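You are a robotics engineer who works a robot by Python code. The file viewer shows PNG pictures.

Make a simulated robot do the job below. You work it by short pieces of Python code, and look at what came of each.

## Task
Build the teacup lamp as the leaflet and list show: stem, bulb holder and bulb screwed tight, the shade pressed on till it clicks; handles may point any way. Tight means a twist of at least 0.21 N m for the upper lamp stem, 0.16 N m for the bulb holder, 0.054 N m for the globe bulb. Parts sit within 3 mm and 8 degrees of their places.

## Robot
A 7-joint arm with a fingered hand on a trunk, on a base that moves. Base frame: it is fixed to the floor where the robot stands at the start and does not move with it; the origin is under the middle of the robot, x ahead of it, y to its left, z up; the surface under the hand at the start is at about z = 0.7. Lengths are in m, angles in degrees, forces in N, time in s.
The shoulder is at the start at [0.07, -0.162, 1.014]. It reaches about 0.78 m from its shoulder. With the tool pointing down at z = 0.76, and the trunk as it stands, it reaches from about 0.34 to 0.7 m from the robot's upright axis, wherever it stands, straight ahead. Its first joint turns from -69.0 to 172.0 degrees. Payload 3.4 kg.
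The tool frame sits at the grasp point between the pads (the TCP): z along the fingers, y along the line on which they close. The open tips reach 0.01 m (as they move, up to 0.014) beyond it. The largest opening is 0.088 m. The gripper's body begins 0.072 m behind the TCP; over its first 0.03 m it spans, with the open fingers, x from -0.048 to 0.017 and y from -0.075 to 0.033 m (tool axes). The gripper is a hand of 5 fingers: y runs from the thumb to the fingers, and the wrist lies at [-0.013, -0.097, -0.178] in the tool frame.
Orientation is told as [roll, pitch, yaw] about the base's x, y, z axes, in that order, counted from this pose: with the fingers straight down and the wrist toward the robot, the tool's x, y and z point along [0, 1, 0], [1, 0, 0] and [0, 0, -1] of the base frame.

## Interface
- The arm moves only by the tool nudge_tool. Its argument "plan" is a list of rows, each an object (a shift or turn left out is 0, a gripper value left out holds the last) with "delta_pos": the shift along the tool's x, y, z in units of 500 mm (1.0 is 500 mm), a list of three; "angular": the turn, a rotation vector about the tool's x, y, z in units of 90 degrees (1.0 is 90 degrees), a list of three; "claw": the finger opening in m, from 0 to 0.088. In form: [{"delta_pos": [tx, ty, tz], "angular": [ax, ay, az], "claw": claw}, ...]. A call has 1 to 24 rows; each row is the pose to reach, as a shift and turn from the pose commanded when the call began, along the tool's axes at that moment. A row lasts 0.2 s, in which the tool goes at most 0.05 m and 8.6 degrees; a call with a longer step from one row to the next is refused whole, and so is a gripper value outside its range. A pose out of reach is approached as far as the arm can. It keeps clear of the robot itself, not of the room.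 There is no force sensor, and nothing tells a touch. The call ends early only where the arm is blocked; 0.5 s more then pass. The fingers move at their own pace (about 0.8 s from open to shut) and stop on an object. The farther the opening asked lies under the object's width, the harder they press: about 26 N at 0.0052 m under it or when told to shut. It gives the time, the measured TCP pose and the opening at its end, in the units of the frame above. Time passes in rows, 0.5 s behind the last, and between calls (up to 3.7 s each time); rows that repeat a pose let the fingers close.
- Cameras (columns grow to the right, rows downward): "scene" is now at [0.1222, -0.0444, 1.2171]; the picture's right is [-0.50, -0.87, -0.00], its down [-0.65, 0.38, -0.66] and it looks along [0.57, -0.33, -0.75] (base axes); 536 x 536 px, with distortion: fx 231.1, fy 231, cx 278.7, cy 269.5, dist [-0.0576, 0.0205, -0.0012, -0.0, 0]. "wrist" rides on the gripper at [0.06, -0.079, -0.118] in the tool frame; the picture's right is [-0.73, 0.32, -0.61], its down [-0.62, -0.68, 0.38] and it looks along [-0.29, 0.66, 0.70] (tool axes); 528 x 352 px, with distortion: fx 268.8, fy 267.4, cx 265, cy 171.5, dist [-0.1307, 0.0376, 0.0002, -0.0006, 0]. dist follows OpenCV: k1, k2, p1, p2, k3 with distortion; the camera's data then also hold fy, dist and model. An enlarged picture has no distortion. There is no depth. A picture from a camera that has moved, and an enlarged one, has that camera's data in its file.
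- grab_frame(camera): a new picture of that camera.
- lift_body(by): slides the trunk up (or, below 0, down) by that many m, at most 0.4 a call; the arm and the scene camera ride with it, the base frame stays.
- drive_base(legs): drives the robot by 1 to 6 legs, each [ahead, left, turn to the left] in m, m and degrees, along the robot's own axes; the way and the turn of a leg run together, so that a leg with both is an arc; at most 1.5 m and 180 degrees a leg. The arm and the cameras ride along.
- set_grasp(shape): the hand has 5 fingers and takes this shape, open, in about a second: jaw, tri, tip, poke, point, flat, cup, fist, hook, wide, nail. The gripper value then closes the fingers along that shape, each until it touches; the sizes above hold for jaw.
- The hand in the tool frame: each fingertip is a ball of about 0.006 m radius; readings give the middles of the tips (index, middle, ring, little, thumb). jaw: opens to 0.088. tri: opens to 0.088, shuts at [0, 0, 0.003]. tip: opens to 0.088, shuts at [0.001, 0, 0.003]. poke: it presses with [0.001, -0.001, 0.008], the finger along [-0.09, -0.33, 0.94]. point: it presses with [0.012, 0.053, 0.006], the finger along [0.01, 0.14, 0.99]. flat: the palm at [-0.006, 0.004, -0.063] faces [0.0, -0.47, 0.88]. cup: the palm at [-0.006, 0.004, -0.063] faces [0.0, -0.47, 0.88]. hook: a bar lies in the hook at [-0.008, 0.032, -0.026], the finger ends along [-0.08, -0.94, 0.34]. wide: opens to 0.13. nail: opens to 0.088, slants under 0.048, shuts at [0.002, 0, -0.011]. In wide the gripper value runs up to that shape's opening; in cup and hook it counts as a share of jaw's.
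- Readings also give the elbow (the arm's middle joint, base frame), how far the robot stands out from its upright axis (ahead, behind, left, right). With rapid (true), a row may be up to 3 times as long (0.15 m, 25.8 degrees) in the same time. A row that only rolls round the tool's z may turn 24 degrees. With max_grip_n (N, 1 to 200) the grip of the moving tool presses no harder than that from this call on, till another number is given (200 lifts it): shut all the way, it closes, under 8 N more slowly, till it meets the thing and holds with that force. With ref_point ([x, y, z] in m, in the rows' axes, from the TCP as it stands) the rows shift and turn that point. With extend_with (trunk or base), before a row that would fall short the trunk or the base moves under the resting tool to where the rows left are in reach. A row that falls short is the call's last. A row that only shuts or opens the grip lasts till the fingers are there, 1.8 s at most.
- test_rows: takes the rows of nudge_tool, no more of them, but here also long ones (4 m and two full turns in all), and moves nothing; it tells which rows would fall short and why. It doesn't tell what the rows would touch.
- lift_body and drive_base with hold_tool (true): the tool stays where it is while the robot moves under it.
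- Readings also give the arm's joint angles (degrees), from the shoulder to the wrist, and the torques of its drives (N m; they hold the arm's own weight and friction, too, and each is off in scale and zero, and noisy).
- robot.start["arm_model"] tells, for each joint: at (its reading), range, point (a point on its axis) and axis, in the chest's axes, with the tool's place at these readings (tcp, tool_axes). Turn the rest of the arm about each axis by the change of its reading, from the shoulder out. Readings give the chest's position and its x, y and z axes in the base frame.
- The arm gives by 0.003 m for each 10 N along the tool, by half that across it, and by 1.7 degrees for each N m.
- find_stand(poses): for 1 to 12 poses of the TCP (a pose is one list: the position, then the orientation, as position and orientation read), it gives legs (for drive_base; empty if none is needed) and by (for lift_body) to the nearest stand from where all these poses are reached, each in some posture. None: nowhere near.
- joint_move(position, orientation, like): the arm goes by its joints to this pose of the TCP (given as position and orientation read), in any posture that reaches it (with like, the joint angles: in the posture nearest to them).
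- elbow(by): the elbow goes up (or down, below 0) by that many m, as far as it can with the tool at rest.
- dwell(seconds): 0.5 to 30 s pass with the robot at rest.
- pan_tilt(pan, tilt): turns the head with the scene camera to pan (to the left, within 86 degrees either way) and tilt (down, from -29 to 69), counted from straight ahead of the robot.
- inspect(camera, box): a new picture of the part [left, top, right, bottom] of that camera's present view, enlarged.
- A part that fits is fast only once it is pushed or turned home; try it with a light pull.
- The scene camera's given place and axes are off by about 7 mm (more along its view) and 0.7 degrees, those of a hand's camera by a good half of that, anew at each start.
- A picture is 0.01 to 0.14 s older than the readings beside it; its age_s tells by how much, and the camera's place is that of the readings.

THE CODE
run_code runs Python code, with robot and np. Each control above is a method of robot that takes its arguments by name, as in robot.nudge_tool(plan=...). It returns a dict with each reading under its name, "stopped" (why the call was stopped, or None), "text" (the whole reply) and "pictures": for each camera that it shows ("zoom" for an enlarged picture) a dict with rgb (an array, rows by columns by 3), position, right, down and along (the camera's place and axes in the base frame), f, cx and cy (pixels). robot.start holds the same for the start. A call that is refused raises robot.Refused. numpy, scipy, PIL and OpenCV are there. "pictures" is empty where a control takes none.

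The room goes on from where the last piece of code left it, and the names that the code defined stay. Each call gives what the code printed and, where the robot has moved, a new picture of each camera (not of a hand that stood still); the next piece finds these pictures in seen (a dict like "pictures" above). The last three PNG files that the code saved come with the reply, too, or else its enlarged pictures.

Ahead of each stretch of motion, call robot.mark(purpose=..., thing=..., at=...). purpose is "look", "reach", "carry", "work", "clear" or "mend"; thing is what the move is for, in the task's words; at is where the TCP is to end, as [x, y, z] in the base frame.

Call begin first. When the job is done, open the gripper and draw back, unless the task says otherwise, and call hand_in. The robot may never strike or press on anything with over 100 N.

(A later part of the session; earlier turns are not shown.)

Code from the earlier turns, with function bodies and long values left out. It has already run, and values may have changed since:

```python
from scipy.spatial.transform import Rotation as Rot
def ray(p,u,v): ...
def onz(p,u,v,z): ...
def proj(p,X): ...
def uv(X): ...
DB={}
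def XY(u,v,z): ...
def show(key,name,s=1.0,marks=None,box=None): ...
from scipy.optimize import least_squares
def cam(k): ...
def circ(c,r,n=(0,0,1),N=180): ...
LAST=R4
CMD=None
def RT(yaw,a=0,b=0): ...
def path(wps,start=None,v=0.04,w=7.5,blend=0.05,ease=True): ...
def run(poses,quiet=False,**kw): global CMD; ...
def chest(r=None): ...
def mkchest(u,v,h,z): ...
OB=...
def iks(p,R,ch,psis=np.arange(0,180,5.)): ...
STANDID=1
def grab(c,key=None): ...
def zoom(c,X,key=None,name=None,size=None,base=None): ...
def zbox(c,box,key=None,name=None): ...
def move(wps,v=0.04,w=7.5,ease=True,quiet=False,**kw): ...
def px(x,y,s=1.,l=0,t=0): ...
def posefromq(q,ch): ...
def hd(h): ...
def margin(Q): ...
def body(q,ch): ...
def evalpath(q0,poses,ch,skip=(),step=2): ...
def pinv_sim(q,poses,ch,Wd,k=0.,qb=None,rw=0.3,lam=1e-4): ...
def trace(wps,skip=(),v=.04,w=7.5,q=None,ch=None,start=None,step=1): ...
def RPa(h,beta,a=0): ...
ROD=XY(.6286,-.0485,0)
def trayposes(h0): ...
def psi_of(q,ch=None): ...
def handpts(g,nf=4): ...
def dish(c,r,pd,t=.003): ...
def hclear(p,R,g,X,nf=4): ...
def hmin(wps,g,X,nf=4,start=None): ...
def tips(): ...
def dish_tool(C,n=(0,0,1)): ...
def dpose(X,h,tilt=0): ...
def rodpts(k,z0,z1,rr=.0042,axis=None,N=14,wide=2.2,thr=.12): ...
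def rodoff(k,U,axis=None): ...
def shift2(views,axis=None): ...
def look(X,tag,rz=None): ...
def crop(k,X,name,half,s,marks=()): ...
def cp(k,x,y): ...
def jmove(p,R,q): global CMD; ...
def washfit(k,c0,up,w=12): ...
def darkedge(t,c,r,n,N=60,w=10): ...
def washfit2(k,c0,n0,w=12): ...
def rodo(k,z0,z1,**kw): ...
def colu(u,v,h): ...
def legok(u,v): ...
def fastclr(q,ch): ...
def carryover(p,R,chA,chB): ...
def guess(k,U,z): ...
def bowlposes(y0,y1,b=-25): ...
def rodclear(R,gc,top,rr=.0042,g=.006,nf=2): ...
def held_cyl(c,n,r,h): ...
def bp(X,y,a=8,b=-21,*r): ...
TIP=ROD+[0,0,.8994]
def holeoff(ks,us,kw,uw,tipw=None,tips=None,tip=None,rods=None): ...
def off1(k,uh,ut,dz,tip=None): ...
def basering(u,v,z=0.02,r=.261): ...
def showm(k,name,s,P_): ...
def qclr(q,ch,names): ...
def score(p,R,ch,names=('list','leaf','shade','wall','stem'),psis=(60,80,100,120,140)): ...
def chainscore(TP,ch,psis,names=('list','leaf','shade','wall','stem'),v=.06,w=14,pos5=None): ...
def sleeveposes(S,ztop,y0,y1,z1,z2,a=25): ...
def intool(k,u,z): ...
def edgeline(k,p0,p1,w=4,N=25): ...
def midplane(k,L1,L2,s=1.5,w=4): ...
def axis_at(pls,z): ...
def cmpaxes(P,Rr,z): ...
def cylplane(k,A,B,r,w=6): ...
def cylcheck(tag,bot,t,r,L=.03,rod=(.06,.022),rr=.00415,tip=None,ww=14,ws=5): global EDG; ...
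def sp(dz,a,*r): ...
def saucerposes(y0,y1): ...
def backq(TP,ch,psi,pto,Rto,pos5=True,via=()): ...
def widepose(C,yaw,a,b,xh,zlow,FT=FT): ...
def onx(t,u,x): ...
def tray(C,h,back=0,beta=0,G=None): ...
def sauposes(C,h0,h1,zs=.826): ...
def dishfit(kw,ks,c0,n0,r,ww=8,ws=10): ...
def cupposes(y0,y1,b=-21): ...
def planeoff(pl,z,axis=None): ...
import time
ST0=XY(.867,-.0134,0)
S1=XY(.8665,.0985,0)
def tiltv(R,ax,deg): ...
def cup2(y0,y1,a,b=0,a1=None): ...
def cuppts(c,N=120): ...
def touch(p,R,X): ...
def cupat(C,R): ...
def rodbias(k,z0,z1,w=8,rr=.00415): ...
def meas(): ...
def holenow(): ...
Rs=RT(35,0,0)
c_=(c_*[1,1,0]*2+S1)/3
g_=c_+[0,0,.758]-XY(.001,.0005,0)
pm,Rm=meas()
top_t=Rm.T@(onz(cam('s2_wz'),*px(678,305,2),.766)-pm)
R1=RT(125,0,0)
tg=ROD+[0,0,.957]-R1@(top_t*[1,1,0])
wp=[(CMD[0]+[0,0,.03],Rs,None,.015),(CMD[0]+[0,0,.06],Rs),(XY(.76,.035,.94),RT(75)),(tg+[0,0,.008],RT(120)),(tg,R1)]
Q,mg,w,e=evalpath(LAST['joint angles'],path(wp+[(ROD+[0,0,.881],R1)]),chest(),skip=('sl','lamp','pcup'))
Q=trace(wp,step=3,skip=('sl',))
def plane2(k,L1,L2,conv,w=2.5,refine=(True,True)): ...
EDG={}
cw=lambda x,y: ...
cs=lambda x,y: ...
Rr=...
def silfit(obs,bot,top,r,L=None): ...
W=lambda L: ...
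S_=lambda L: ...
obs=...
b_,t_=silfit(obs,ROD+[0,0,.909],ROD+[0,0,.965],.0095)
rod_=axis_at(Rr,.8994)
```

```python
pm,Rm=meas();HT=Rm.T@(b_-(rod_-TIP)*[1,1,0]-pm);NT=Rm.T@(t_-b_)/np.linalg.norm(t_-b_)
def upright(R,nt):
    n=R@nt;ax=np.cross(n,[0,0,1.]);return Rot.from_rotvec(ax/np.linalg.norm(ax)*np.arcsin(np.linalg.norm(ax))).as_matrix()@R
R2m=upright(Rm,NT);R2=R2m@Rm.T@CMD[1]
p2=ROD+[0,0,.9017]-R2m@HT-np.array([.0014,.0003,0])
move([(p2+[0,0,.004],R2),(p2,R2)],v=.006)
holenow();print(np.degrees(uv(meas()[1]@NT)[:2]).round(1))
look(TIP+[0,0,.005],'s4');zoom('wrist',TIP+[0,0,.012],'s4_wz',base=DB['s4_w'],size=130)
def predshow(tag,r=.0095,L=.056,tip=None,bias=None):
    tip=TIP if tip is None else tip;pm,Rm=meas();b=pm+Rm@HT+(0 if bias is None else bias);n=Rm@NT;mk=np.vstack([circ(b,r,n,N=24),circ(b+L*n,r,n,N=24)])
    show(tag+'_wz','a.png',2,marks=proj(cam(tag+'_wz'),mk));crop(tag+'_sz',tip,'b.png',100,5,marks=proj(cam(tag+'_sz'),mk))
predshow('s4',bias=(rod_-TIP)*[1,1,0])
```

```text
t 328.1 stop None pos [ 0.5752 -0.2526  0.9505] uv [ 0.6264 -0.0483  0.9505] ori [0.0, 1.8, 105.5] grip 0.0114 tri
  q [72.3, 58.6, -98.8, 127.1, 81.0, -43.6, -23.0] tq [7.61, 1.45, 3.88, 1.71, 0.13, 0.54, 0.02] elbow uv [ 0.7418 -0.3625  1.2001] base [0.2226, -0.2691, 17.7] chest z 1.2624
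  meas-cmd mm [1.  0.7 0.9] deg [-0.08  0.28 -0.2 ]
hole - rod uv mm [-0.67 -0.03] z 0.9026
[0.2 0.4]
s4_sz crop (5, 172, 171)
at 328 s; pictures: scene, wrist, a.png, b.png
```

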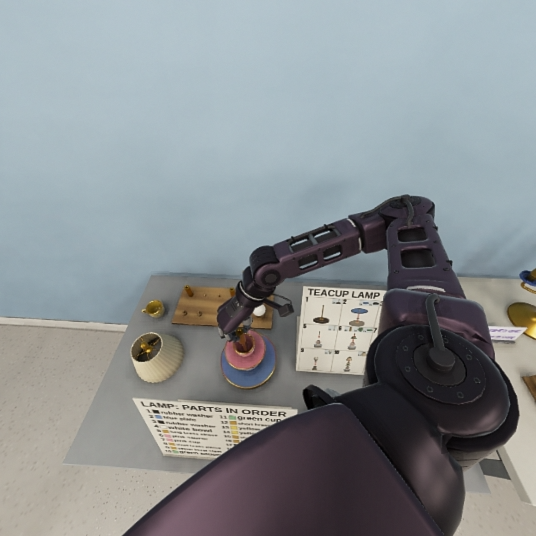

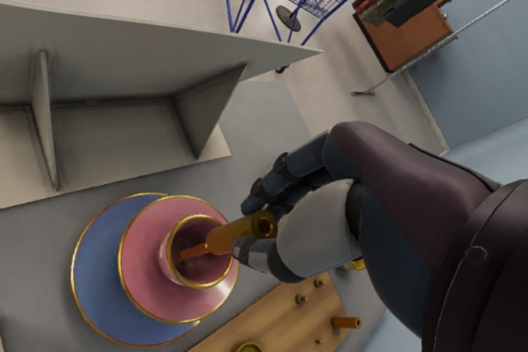

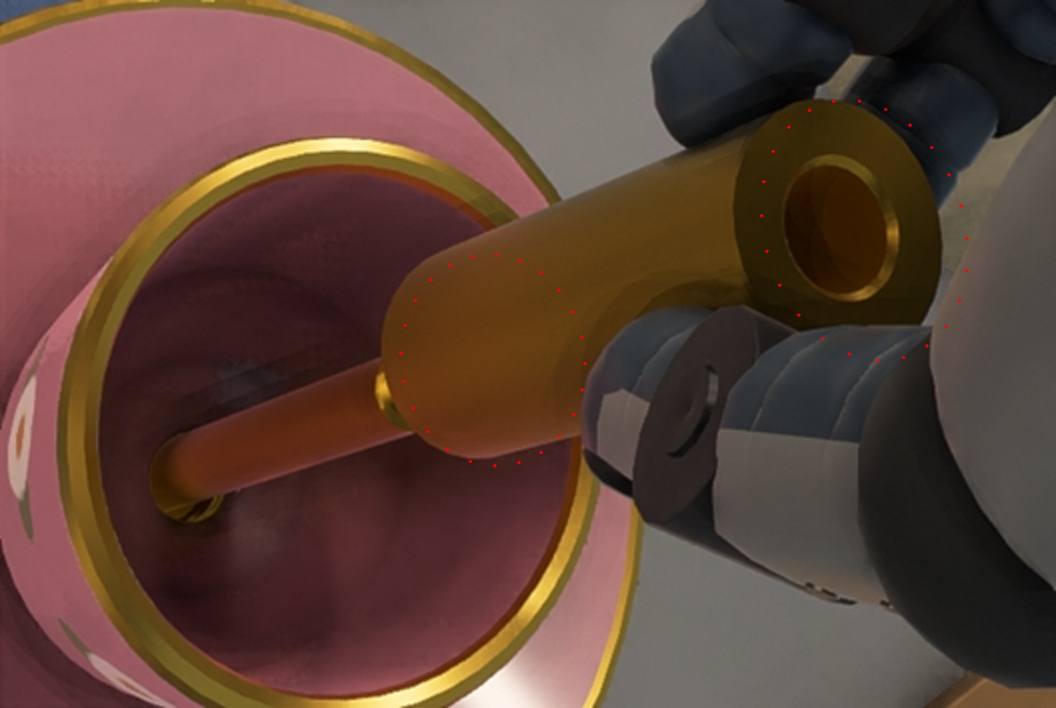

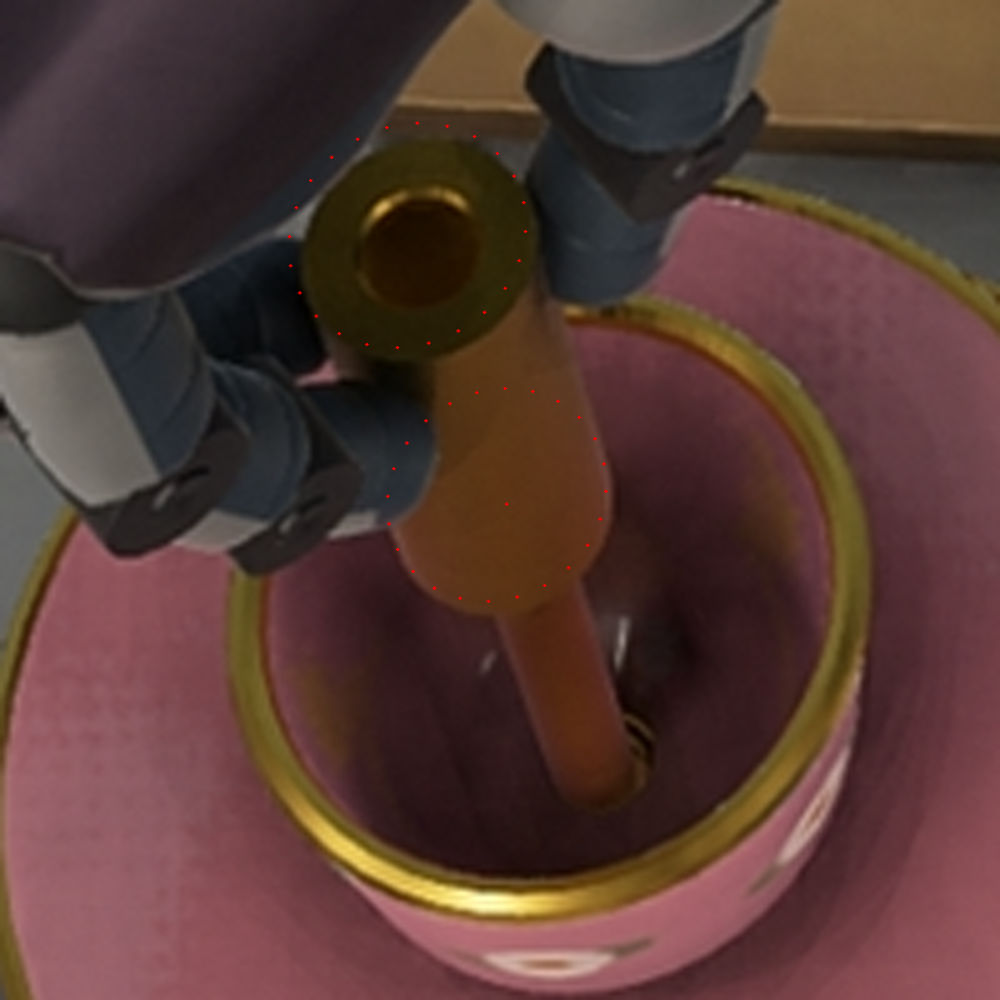

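```python
EDG={}
cs=lambda x,y:cp('s4_sz',x,y)
Rr=[plane2('s4_wz',((195,429),(370,361)),((235,490),(405,435)),cw),plane2('s4_sz',((500,620),(553,780)),((582,590),(628,755)),cs,1.5)]
Pp=[plane2('s4_wz',((440,254),(680,153)),((510,455),(575,437)),cw)]
rod_=axis_at(Rr,.8994);print('rod',uv(rod_),uv(axis_at(Rr,.84)))
obs=[('s4_wz',W([(470,241),(570,199),(670,157),(520,453),(575,437)]),W([(402,283),(382,335),(391,395),(426,442),(466,458)]),W([(830,99),(760,127),(734,200),(760,282),(905,138),(942,230),(930,310)])),
     ('s4_sz',S_([(562,330),(585,400),(605,465),(393,528)]),S_([(415,582),(452,608),(502,614),(572,585),(608,530)]),S_([(435,138),(350,165),(303,255),(330,332),(402,362),(503,320),(539,232),(505,163)]))]
b_,t_=silfit(obs,ROD+[0,0,.902],ROD+[0,0,.958],.0095,L=.056);print('bottom - rod',(uv(b_-rod_)*1000).round(2))
print('wrist plane: sleeve %.2f rod %.2f'%(planeoff(Pp[0],.902),planeoff(Rr[0],.902)))
show('s4_wz','a.png',2,marks=np.vstack([EDG['s4_wz'],proj(cam('s4_wz'),circ(b_,.0095,N=24))]));crop('s4_sz',TIP,'b.png',100,5,marks=np.vstack([EDG['s4_sz'],proj(cam('s4_sz'),circ(b_,.0095,N=24))]))
```

```text
rod [ 0.6284 -0.0487  0.8994] [ 0.6283 -0.0486  0.84  ]
bot [ 0.6272 -0.0487  0.9014] top [ 0.6277 -0.0486  0.9574] L 0.0560 tilt deg [0.4 0.1] rms 0.16
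bottom - rod [-1.14 -0.09  2.01]
wrist plane: sleeve -1.60 rod -0.21
s4_sz crop (5, 172, 171)
at 328 s; pictures: a.png, b.png
```

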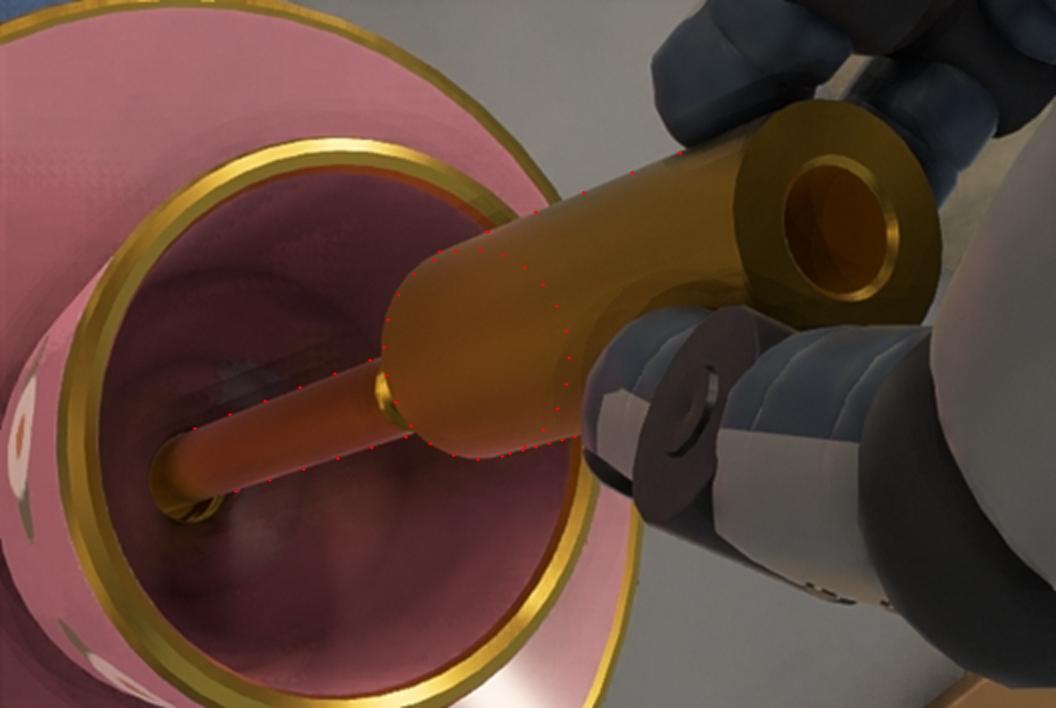

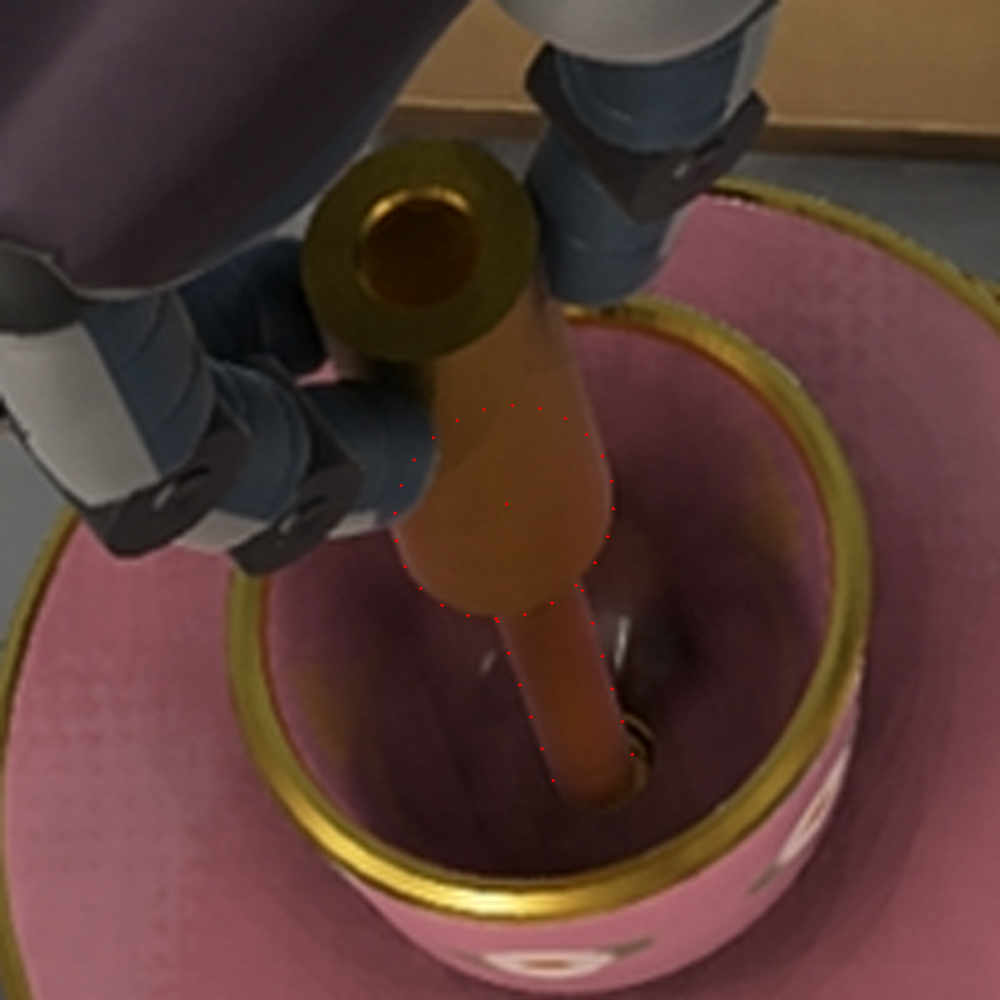

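```python
pm,Rm=meas();HT=Rm.T@(b_-(rod_-TIP)*[1,1,0]-pm)
p_=CMD[0]+XY(.0012,0,-.0005);R_=CMD[1]
run([(p_,R_,None),(p_+[0,0,-.001],R_,None),(p_+[0,0,-.003],R_,None),(p_+[0,0,-.005],R_,None),(p_+[0,0,-.0075],R_,None)])
holenow()
def wsame(k0,k1,box): 
    a=zbox('wrist',box,k1);show(k1,'a.png',2)
look(TIP+[0,0,.005],'s5');u_=proj(cam('s4_w'),TIP+[0,0,.012]);print(u_)
DB['s5_wz']=robot.inspect(camera='wrist',box=[int(u_[0]-65),int(u_[1]-43.3),int(u_[0]+65),int(u_[1]+43.3)])['pictures']['zoom'];DB['s5_wz'].update(cam='wrist',stand=STANDID)
show('s5_wz','a.png',2);crop('s5_sz',TIP,'b.png',100,5)
```

```text
t 329.6 stop None pos [ 0.5741 -0.2513  0.9444] uv [ 0.6249 -0.0474  0.9444] ori [0.0, 1.7, 105.5] grip 0.0114 tri
  q [72.6, 58.2, -100.9, 126.1, 80.6, -42.0, -23.5] tq [7.87, 1.51, 4.19, 1.57, 0.26, 0.48, -0.03] elbow uv [ 0.7442 -0.3603  1.2025] base [0.2226, -0.2691, 17.7] chest z 1.2628
  meas-cmd mm [-1.2  2.4  2.8] deg [ 0.01  0.3  -0.2 ]
hole - rod uv mm [-2.66  0.84] z 0.8953
[226.0778 241.0794]
s5_sz crop (5, 172, 171)
at 330 s; pictures: scene, wrist, a.png, b.png
```

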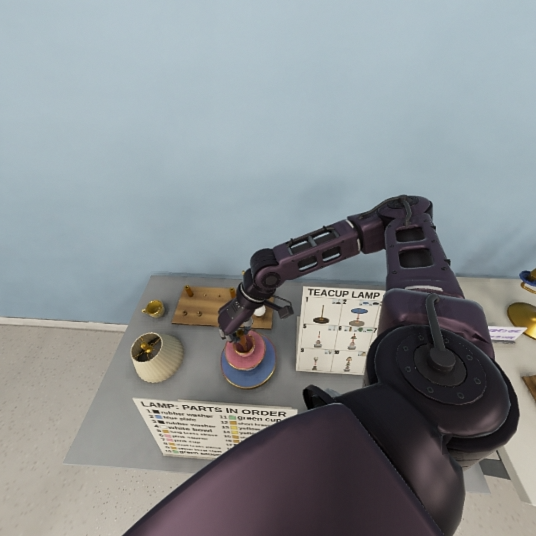

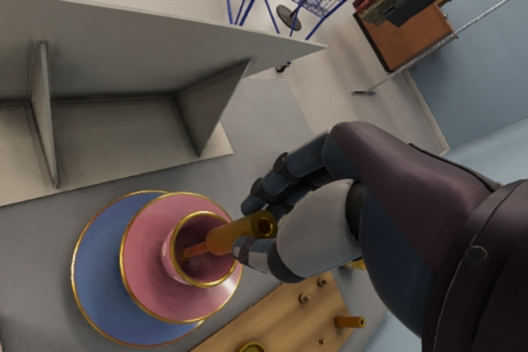

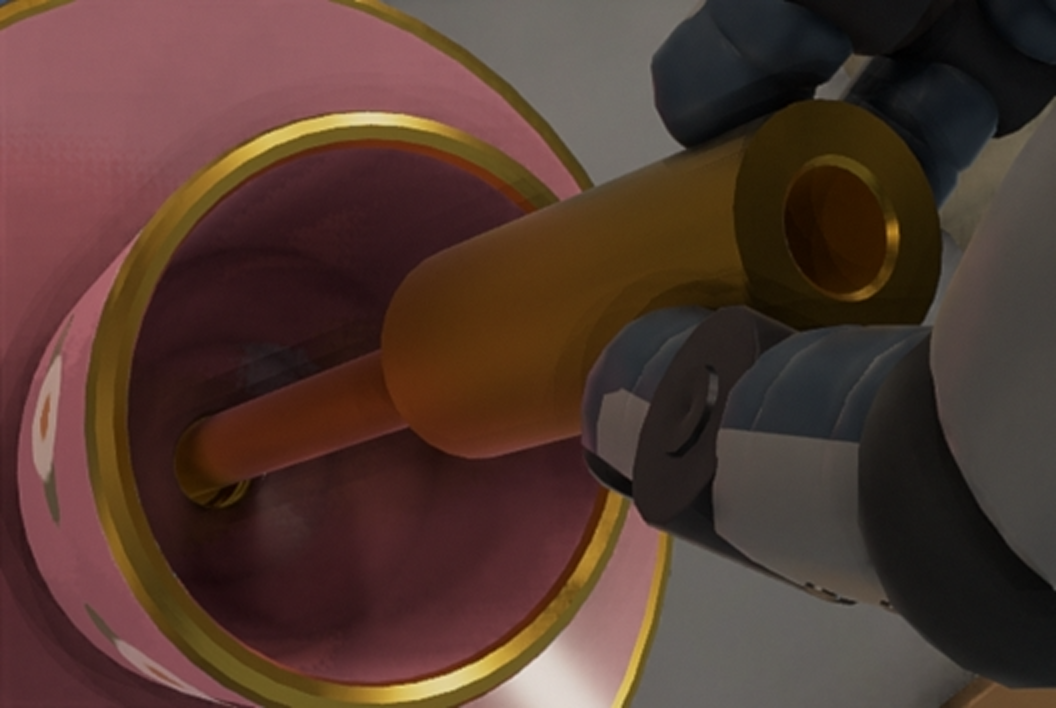

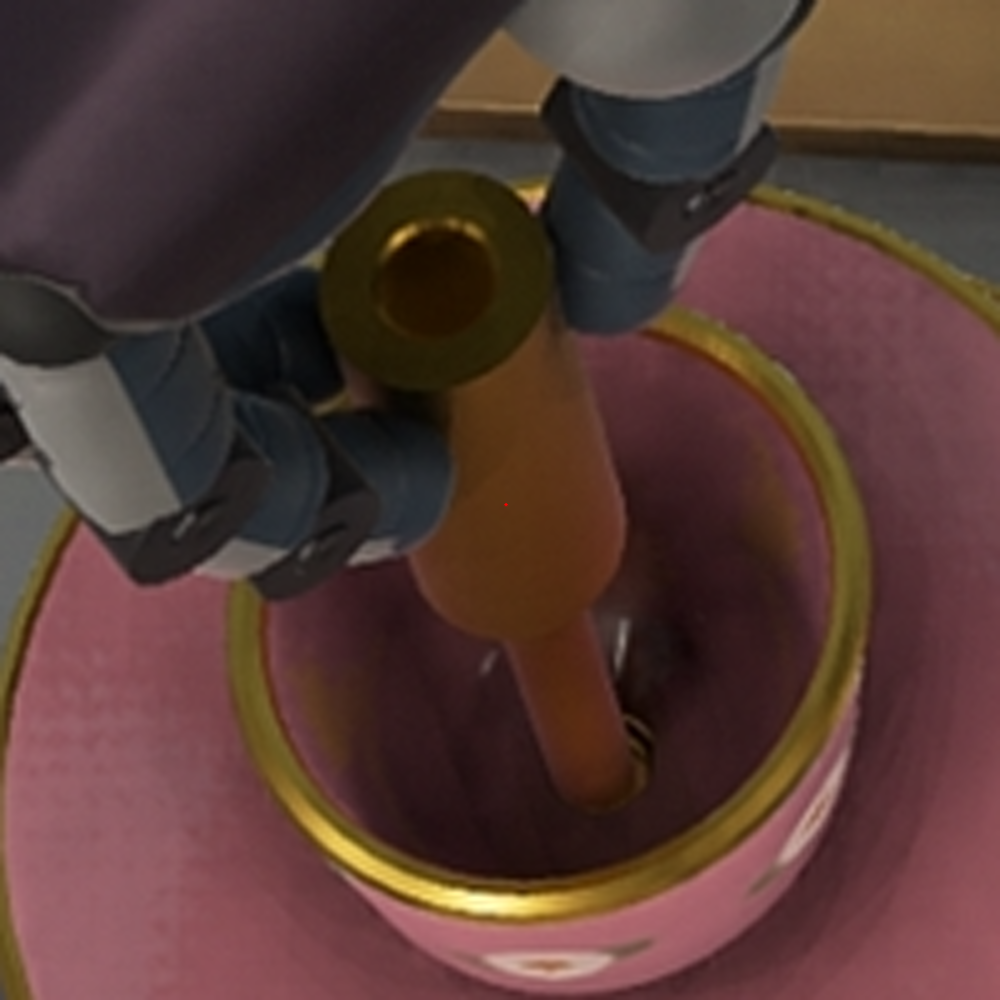

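```python
move([(CMD[0]+[0,0,-.012],CMD[1],None,.006),(CMD[0]*[1,1,0]+[0,0,.880],CMD[1])],v=.014)
look(TIP+[0,0,-.015],'s6')
DB['s6_wz']=robot.inspect(camera='wrist',box=[int(u_[0]-65),int(u_[1]-43.3),int(u_[0]+65),int(u_[1]+43.3)])['pictures']['zoom'];DB['s6_wz'].update(cam='wrist',stand=STANDID)
show('s6_wz','a.png',2);crop('s6_sz',TIP,'b.png',100,5)
```

```text
t 332.0 stop None pos [ 0.5765 -0.2526  0.8816] uv [ 0.6276 -0.0479  0.8816] ori [-0.2, 2.0, 105.5] grip 0.0114 tri
  q [64.9, 54.7, -103.1, 118.3, 75.4, -36.0, -27.0] tq [7.95, 1.95, 4.03, 1.54, 0.03, 0.52, 0.02] elbow uv [ 0.74   -0.3504  1.1714] base [0.2226, -0.2691, 17.7] chest z 1.2628
  meas-cmd mm [1.2 1.1 1.6] deg [-0.22  0.03 -0.2 ]
s6_sz crop (5, 167, 153)
at 332 s; pictures: scene, wrist, a.png, b.png
```

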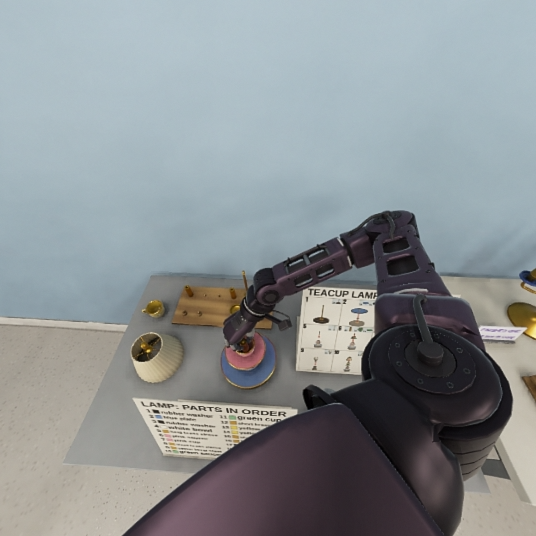

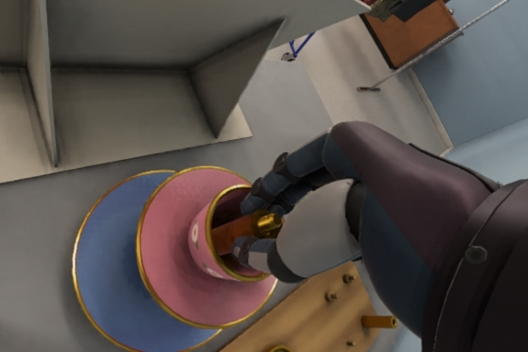

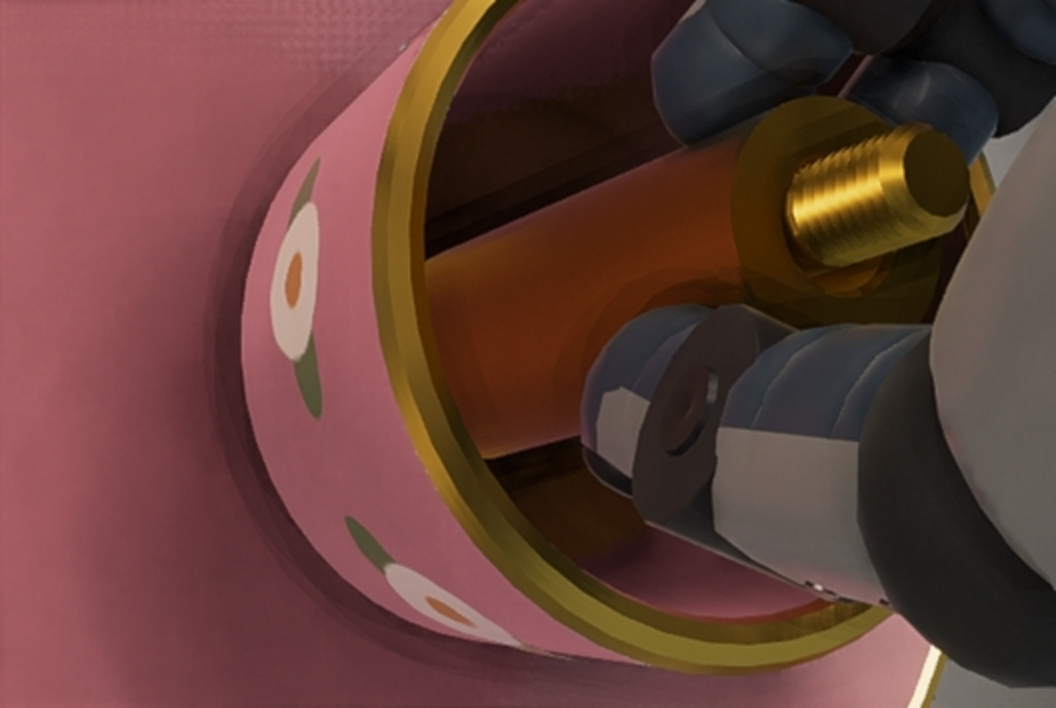

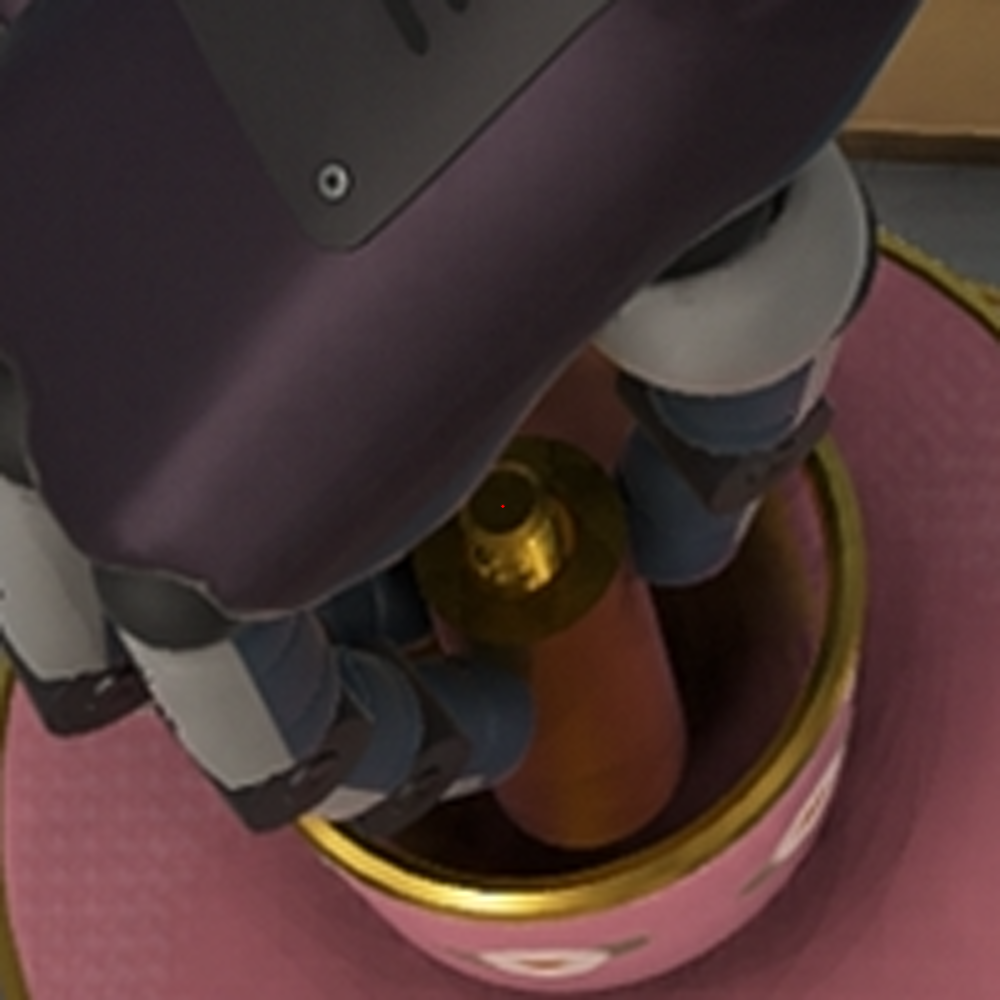

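```python
zoom('scene',ST0+[0,0,.80],'st0_sz',base=DB['s6_s'],size=90)
crop('st0_sz',ST0+[0,0,.80],'a.png',200,2.5)
z=zbox('scene',[298,282,398,382],'leaf_z');show('leaf_z','b.png',2)
print([k for k in DB if 'leaf' in k.lower() or 'lf' in k.lower() or 'stem' in k.lower()])
print(list(DB.keys())[:80])
```

```text
st0_sz crop (2.5, 74, 69)
['lf1', 'lf2', 'leaf_z']
['s3_blue', 's3_rod', 's3_rackL', 's3_rackR', 's4_blue', 's4_rod', 's4_rackL', 's4_shade', 'w4_rod', 'w4_rackL', 'w4_rackR', 'w4_gcup', 's4_hand', 'w4_f', 'w4_t', 'S0', 'S1', 'S2', 'S3', 'S4', 'W0', 'W1', 'W4', 'S5', 'W5', 's5_rackL', 's5_rackR', 's5_rod', 's5_pink', 'w5_rackL', 'w5_rackR', 'w5_rod', 'w5_pink', 'W6', 'w6_cups', 'w6_foot', 'w6_right', 'w6_rack', 's6_hand', 'W7', 'S7', 'w7_wash', 'w7_sl', 's7_hand', 'w7_hand', 'W8', 'w8_rod', 'w8_shade', 'w8_rack', 'W9', 'S9', 'w9_w2', 'w9_w1', 'w9_sl', 'w9_th', 'w9_ix', 'W10', 'S10', 'w10_w2', 'w10_w1', 's10', 'Tw4_f', 'Tw4_t', 'Tw9_th', 'Tw9_ix', 'W11', 'S11', 'w11_w2', 'w11_w1', 's11', 'W12', 'S12', 'w12', 's12', 'W13', 'S13', 'w13', 's13', 'w13_h', 'W14']
at 332 s; pictures: a.png, b.png
```

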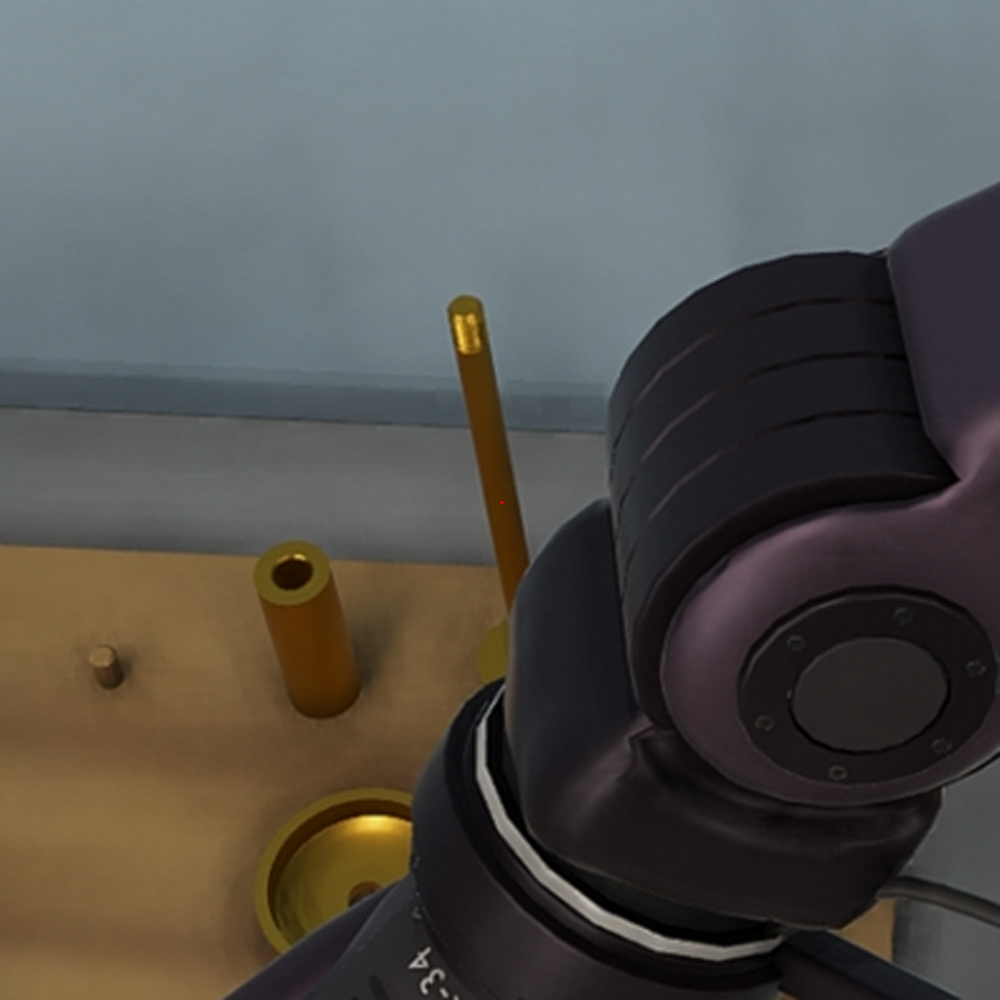

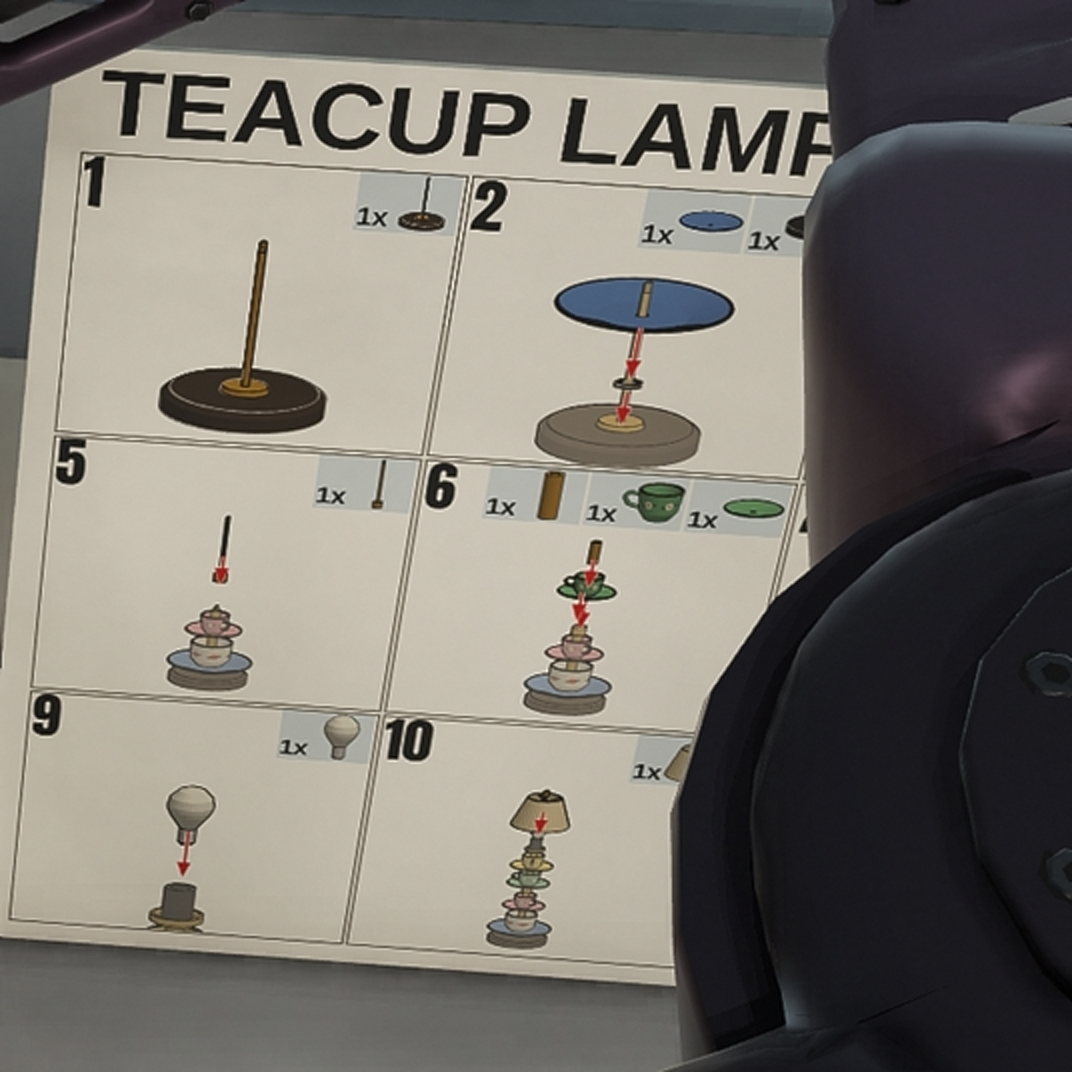

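```python
show('w5_rackR','a.png',2);show('s5_rackR','b.png',2);show('w6_rack','c.png',2)
```

```text
at 332 s; pictures: a.png, b.png, c.png
```

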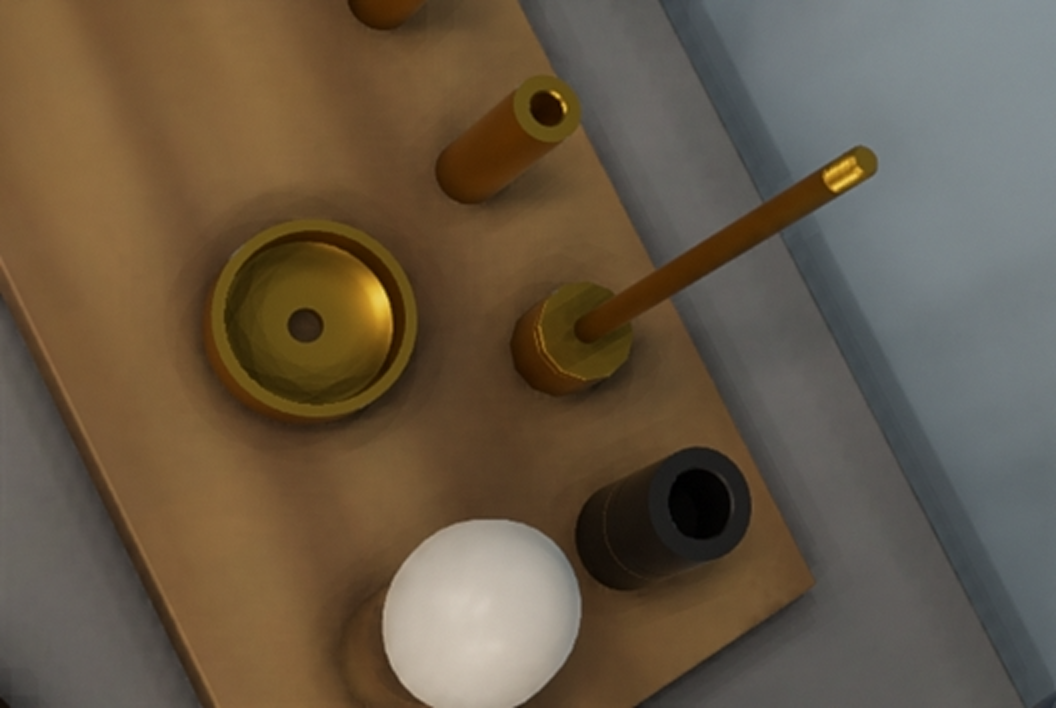

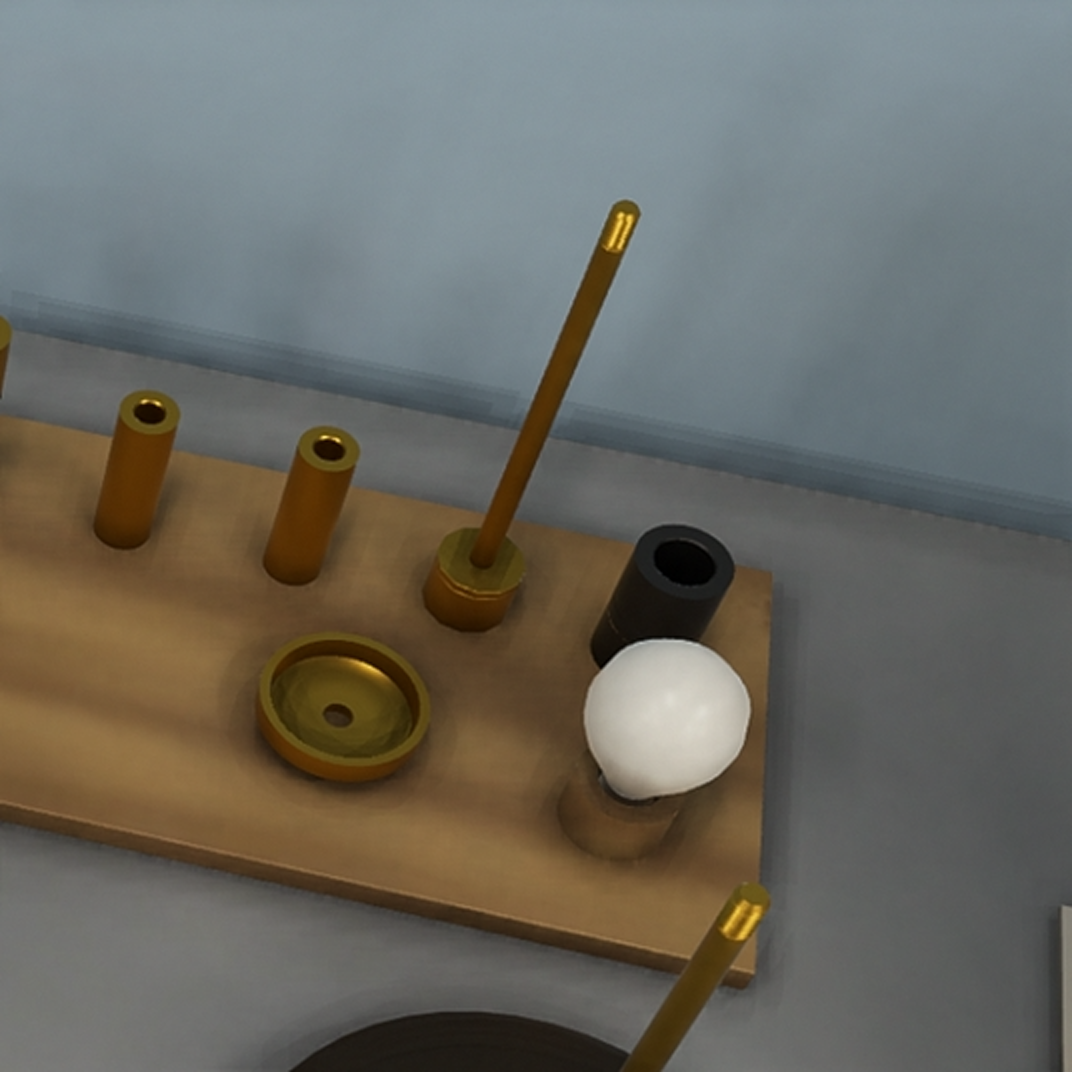

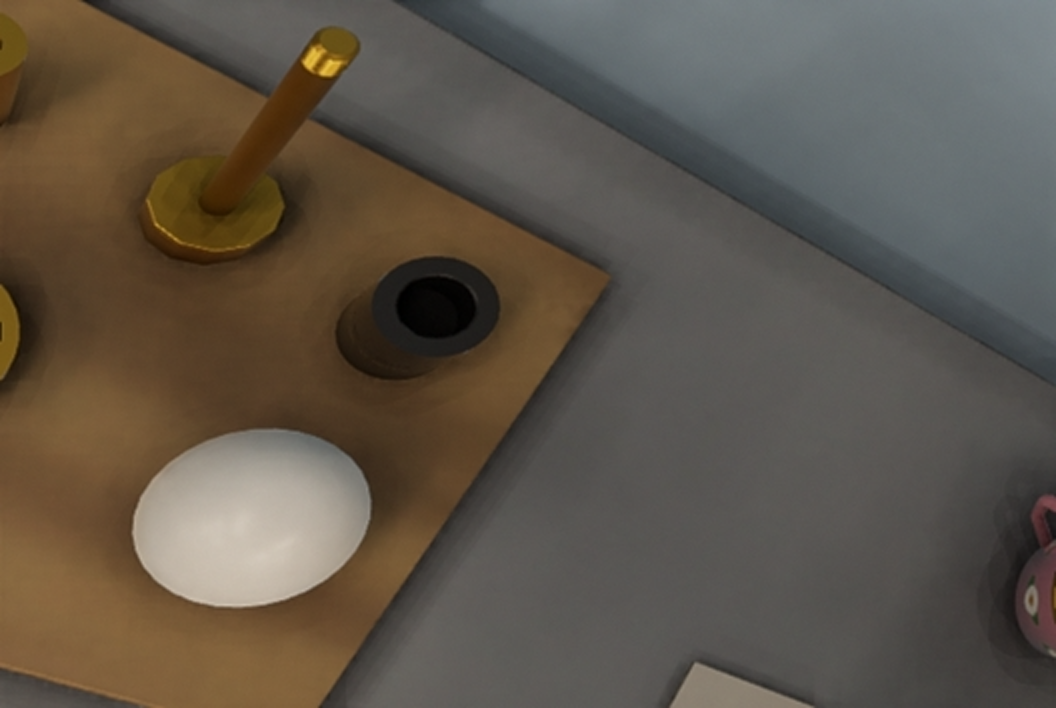

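```python
OB['sl']=np.array([XY(.8665,v,z)+.009*hd(h) for v in (.2105,.0425) for z in np.linspace(.71,.766,5) for h in (0,90,180,270)])
def spin(P,a,b,ch,y0,q0,step=-10,N=36,names=('list','leaf','wall'),mm=8,off=np.zeros(3)):
    q=q0;out=[q0]
    for i in range(1,N+1):
        R=RT(y0+i*step,a,b);p=P-R@off;q=pinv_sim(q,[(p,R)],ch,None)[0]
        if margin([q])<mm or np.linalg.norm(posefromq(q,ch)[0]-p)>.001 or np.abs(q-out[-1]).max()>25 or qclr(q,ch,names)<.02 or body(q,ch)<.03: break
        out.append(q)
    return np.array(out)
def bestspin(P,a,b,ch,psis=(90,110,130,150,170),ys=np.arange(0,360,30),**kw):
    o=[]
    for y0 in ys:
        for psi,q,m in iks(P,RT(y0,a,b),ch,psis):
            if m>=8 and q[1]<100 and q[0]>0:
                Q=spin(P,a,b,ch,y0,q,**kw);o.append(((len(Q)-1)*10,int(y0),int(psi),q.round(),Q[-1].round()))
    return sorted(o,key=lambda x:-x[0])
t0=time.time()
for zc in (1.36,1.45):
    for b in (0,-15,-30):
        r=bestspin(ROD+[0,0,1.045],0,b,mkchest(.2994,-.18,37,zc),psis=(100,140),ys=np.arange(0,360,45));print(zc,b,r[:1],time.time()-t0)
```

```text
1.36 0 [(80, 180, 100, array([  80.,   44., -106.,  108.,  115.,  -67.,  -91.]), array([  72.,   63., -104.,  134.,   50.,  -39.,   21.]))] 0.1326751708984375
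1.36 -15 [(100, 180, 100, array([  84.,   43., -108.,  119.,   97.,  -65.,  -72.]), array([  73.,   53., -100.,  135.,   49.,  -65.,   47.]))] 0.2894151210784912
1.36 -30 [(80, 180, 100, array([  85.,   38., -110.,  127.,   78.,  -70.,  -53.]), array([  78.,   42., -102.,  126.,   68.,  -73.,   24.]))] 0.42856478691101074
1.45 0 [(130, 180, 100, array([  68.,   40., -105.,   96.,  109.,  -63.,  -98.]), array([ 25.,  49., -74., 131.,   2., -73.,  69.]))] 0.6942598819732666
1.45 -15 [(120, 180, 100, array([  71.,   39., -109.,  108.,   88.,  -60.,  -77.]), array([ 46.,  48., -88., 125.,  29., -71.,  61.]))] 1.026048183441162
1.45 -30 [(110, 225, 100, array([  72.,   36., -114.,  118.,   66.,  -69.,  -99.]), array([ 58.,  40., -94., 115.,  56., -72.,   1.]))] 1.5104923248291016
at 332 s; pictures: none, as the robot has not moved
```

```python
for b in (10,0,-10,-20,-30):
    print(b,[(a,min(rodclear(RT(0,a,b),np.array([0,0,.003]),.16,g=.028).items(),key=lambda x:x[1])) for a in (20,25,30,35,40)])
```

```text
10 [(20, ('palm', 0.001)), (25, ('fingers', 0.007)), (30, ('fingers', 0.007)), (35, ('fingers', 0.007)), (40, ('fingers', 0.007))]
0 [(20, ('palm', 0.003)), (25, ('fingers', 0.009)), (30, ('fingers', 0.009)), (35, ('fingers', 0.01)), (40, ('fingers', 0.01))]
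-10 [(20, ('palm', 0.005)), (25, ('fingers', 0.01)), (30, ('fingers', 0.01)), (35, ('fingers', 0.01)), (40, ('fingers', 0.01))]
-20 [(20, ('fingers', 0.004)), (25, ('cam', 0.006)), (30, ('cam', 0.007)), (35, ('fingers', 0.009)), (40, ('fingers', 0.009))]
-30 [(20, ('cam', -0.021)), (25, ('cam', -0.021)), (30, ('cam', -0.014)), (35, ('cam', -0.002)), (40, ('fingers', 0.006))]
at 332 s; pictures: none, as the robot has not moved
```

```python
t0=time.time()
for st in ((.2994,-.18,37),(.22,-.15,37),(.15,-.10,37),(.24,-.02,30),(.15,0.02,20)):
  for zc in (1.30,1.38,1.45):
    c_=mkchest(*st,zc)
    r1=bestspin(ROD+[0,0,.898],28,-8,c_,psis=(100,120,140),ys=np.arange(0,360,20))
    r2=bestspin(ROD+[0,0,1.045],0,-8,c_,psis=(100,120,140),ys=np.arange(0,360,20))
    print(st,zc,'cpl',r1[0][:3] if r1 else None,'top',r2[0][:3] if r2 else None)
print(time.time()-t0)
```

```text
(0.2994, -0.18, 37) 1.3 cpl (90, 100, 100) top (80, 320, 140)
(0.2994, -0.18, 37) 1.38 cpl (190, 200, 120) top (120, 200, 100)
(0.2994, -0.18, 37) 1.45 cpl (190, 180, 120) top (210, 260, 120)
(0.22, -0.15, 37) 1.3 cpl (70, 140, 120) top (90, 160, 100)
(0.22, -0.15, 37) 1.38 cpl (140, 140, 120) top (140, 180, 100)
(0.22, -0.15, 37) 1.45 cpl (160, 120, 140) top (140, 180, 100)
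(0.15, -0.1, 37) 1.3 cpl (70, 120, 120) top (110, 140, 100)
(0.15, -0.1, 37) 1.38 cpl (150, 120, 140) top (140, 160, 100)
(0.15, -0.1, 37) 1.45 cpl (130, 80, 120) top (150, 160, 100)
(0.24, -0.02, 30) 1.3 cpl (100, 160, 120) top (40, 140, 100)
(0.24, -0.02, 30) 1.38 cpl (200, 180, 120) top (100, 220, 120)
(0.24, -0.02, 30) 1.45 cpl (270, 220, 120) top (220, 240, 120)
(0.15, 0.02, 20) 1.3 cpl (70, 100, 120) top (110, 120, 100)
(0.15, 0.02, 20) 1.38 cpl (150, 100, 140) top (130, 140, 100)
(0.15, 0.02, 20) 1.45 cpl (130, 60, 140) top (140, 140, 100)
37.418126583099365
at 332 s; pictures: none, as the robot has not moved
```

```python
for zc in (1.42,1.45):
    c_=mkchest(.2994,-.18,37,zc)
    for b in (0,-5):
        r2=bestspin(ROD+[0,0,1.045],0,b,c_,psis=(105,115,125,135,145),ys=np.arange(180,320,15))
        for x in r2[:4]: print(zc,b,x)
```

```text
1.42 0 (140, 195, 105, array([  77.,   36., -112.,   98.,  114.,  -68., -107.]), array([ 40.,  53., -86., 136.,   8., -72.,  72.]))
1.42 0 (120, 180, 105, array([  76.,   41., -112.,  101.,  114.,  -60.,  -97.]), array([ 41.,  55., -87., 135.,  10., -67.,  68.]))
1.42 0 (90, 240, 125, array([  91.,   16., -134.,   97.,  118.,  -71., -139.]), array([  93.,   40., -139.,  109.,  131.,  -26.,  -87.]))
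1.42 0 (90, 240, 125, array([  91.,   16., -134.,   97.,  -62.,   71.,   41.]), array([  93.,   40., -139.,  109.,  -49.,   26.,   93.]))
1.42 -5 (150, 210, 105, array([  79.,   33., -114.,  101.,  107.,  -72., -112.]), array([ 48.,  53., -91., 134.,  18., -69.,  68.]))
1.42 -5 (130, 195, 105, array([  78.,   36., -113.,  103.,  108.,  -65., -102.]), array([ 50.,  54., -93., 133.,  19., -65.,  64.]))
1.42 -5 (120, 180, 105, array([  78.,   40., -113.,  105.,  108.,  -58.,  -90.]), array([ 48.,  53., -91., 134.,  18., -69.,  68.]))
1.42 -5 (120, 270, 125, array([  92.,   13., -135.,  106.,  100.,  -73., -148.]), array([  94.,   39., -139.,  112.,  116.,  -25.,  -70.]))
1.45 0 (140, 195, 105, array([  73.,   34., -112.,   94.,  112.,  -67., -110.]), array([ 30.,  51., -80., 131.,   4., -68.,  68.]))
1.45 0 (130, 180, 105, array([  72.,   39., -111.,   96.,  113.,  -59., -100.]), array([ 29.,  50., -79., 131.,   2., -73.,  72.]))
1.45 0 (90, 225, 115, array([  81.,   23., -125.,   91.,  114.,  -73., -130.]), array([  85.,   44., -134.,  110.,  110.,  -17.,  -61.]))
1.45 0 (90, 225, 115, array([  81.,   23., -125.,   91.,  -66.,   73.,   50.]), array([  84.,   44., -134.,  110.,  -70.,   17.,  118.]))
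1.45 -5 (180, 240, 115, array([  82.,   21., -126.,   97.,  104.,  -73., -133.]), array([ 45.,  52., -93., 129.,  13., -65.,  69.]))
1.45 -5 (150, 210, 105, array([  75.,   31., -114.,   97.,  105.,  -70., -114.]), array([ 39.,  52., -86., 129.,  14., -66.,  65.]))
1.45 -5 (140, 195, 105, array([  74.,   35., -113.,   98.,  106.,  -64., -104.]), array([ 38.,  51., -85., 129.,  12., -70.,  69.]))
1.45 -5 (120, 180, 105, array([  73.,   39., -113.,  101.,  106.,  -57.,  -93.]), array([ 40.,  52., -86., 129.,  14., -66.,  65.]))
at 332 s; pictures: none, as the robot has not moved
```

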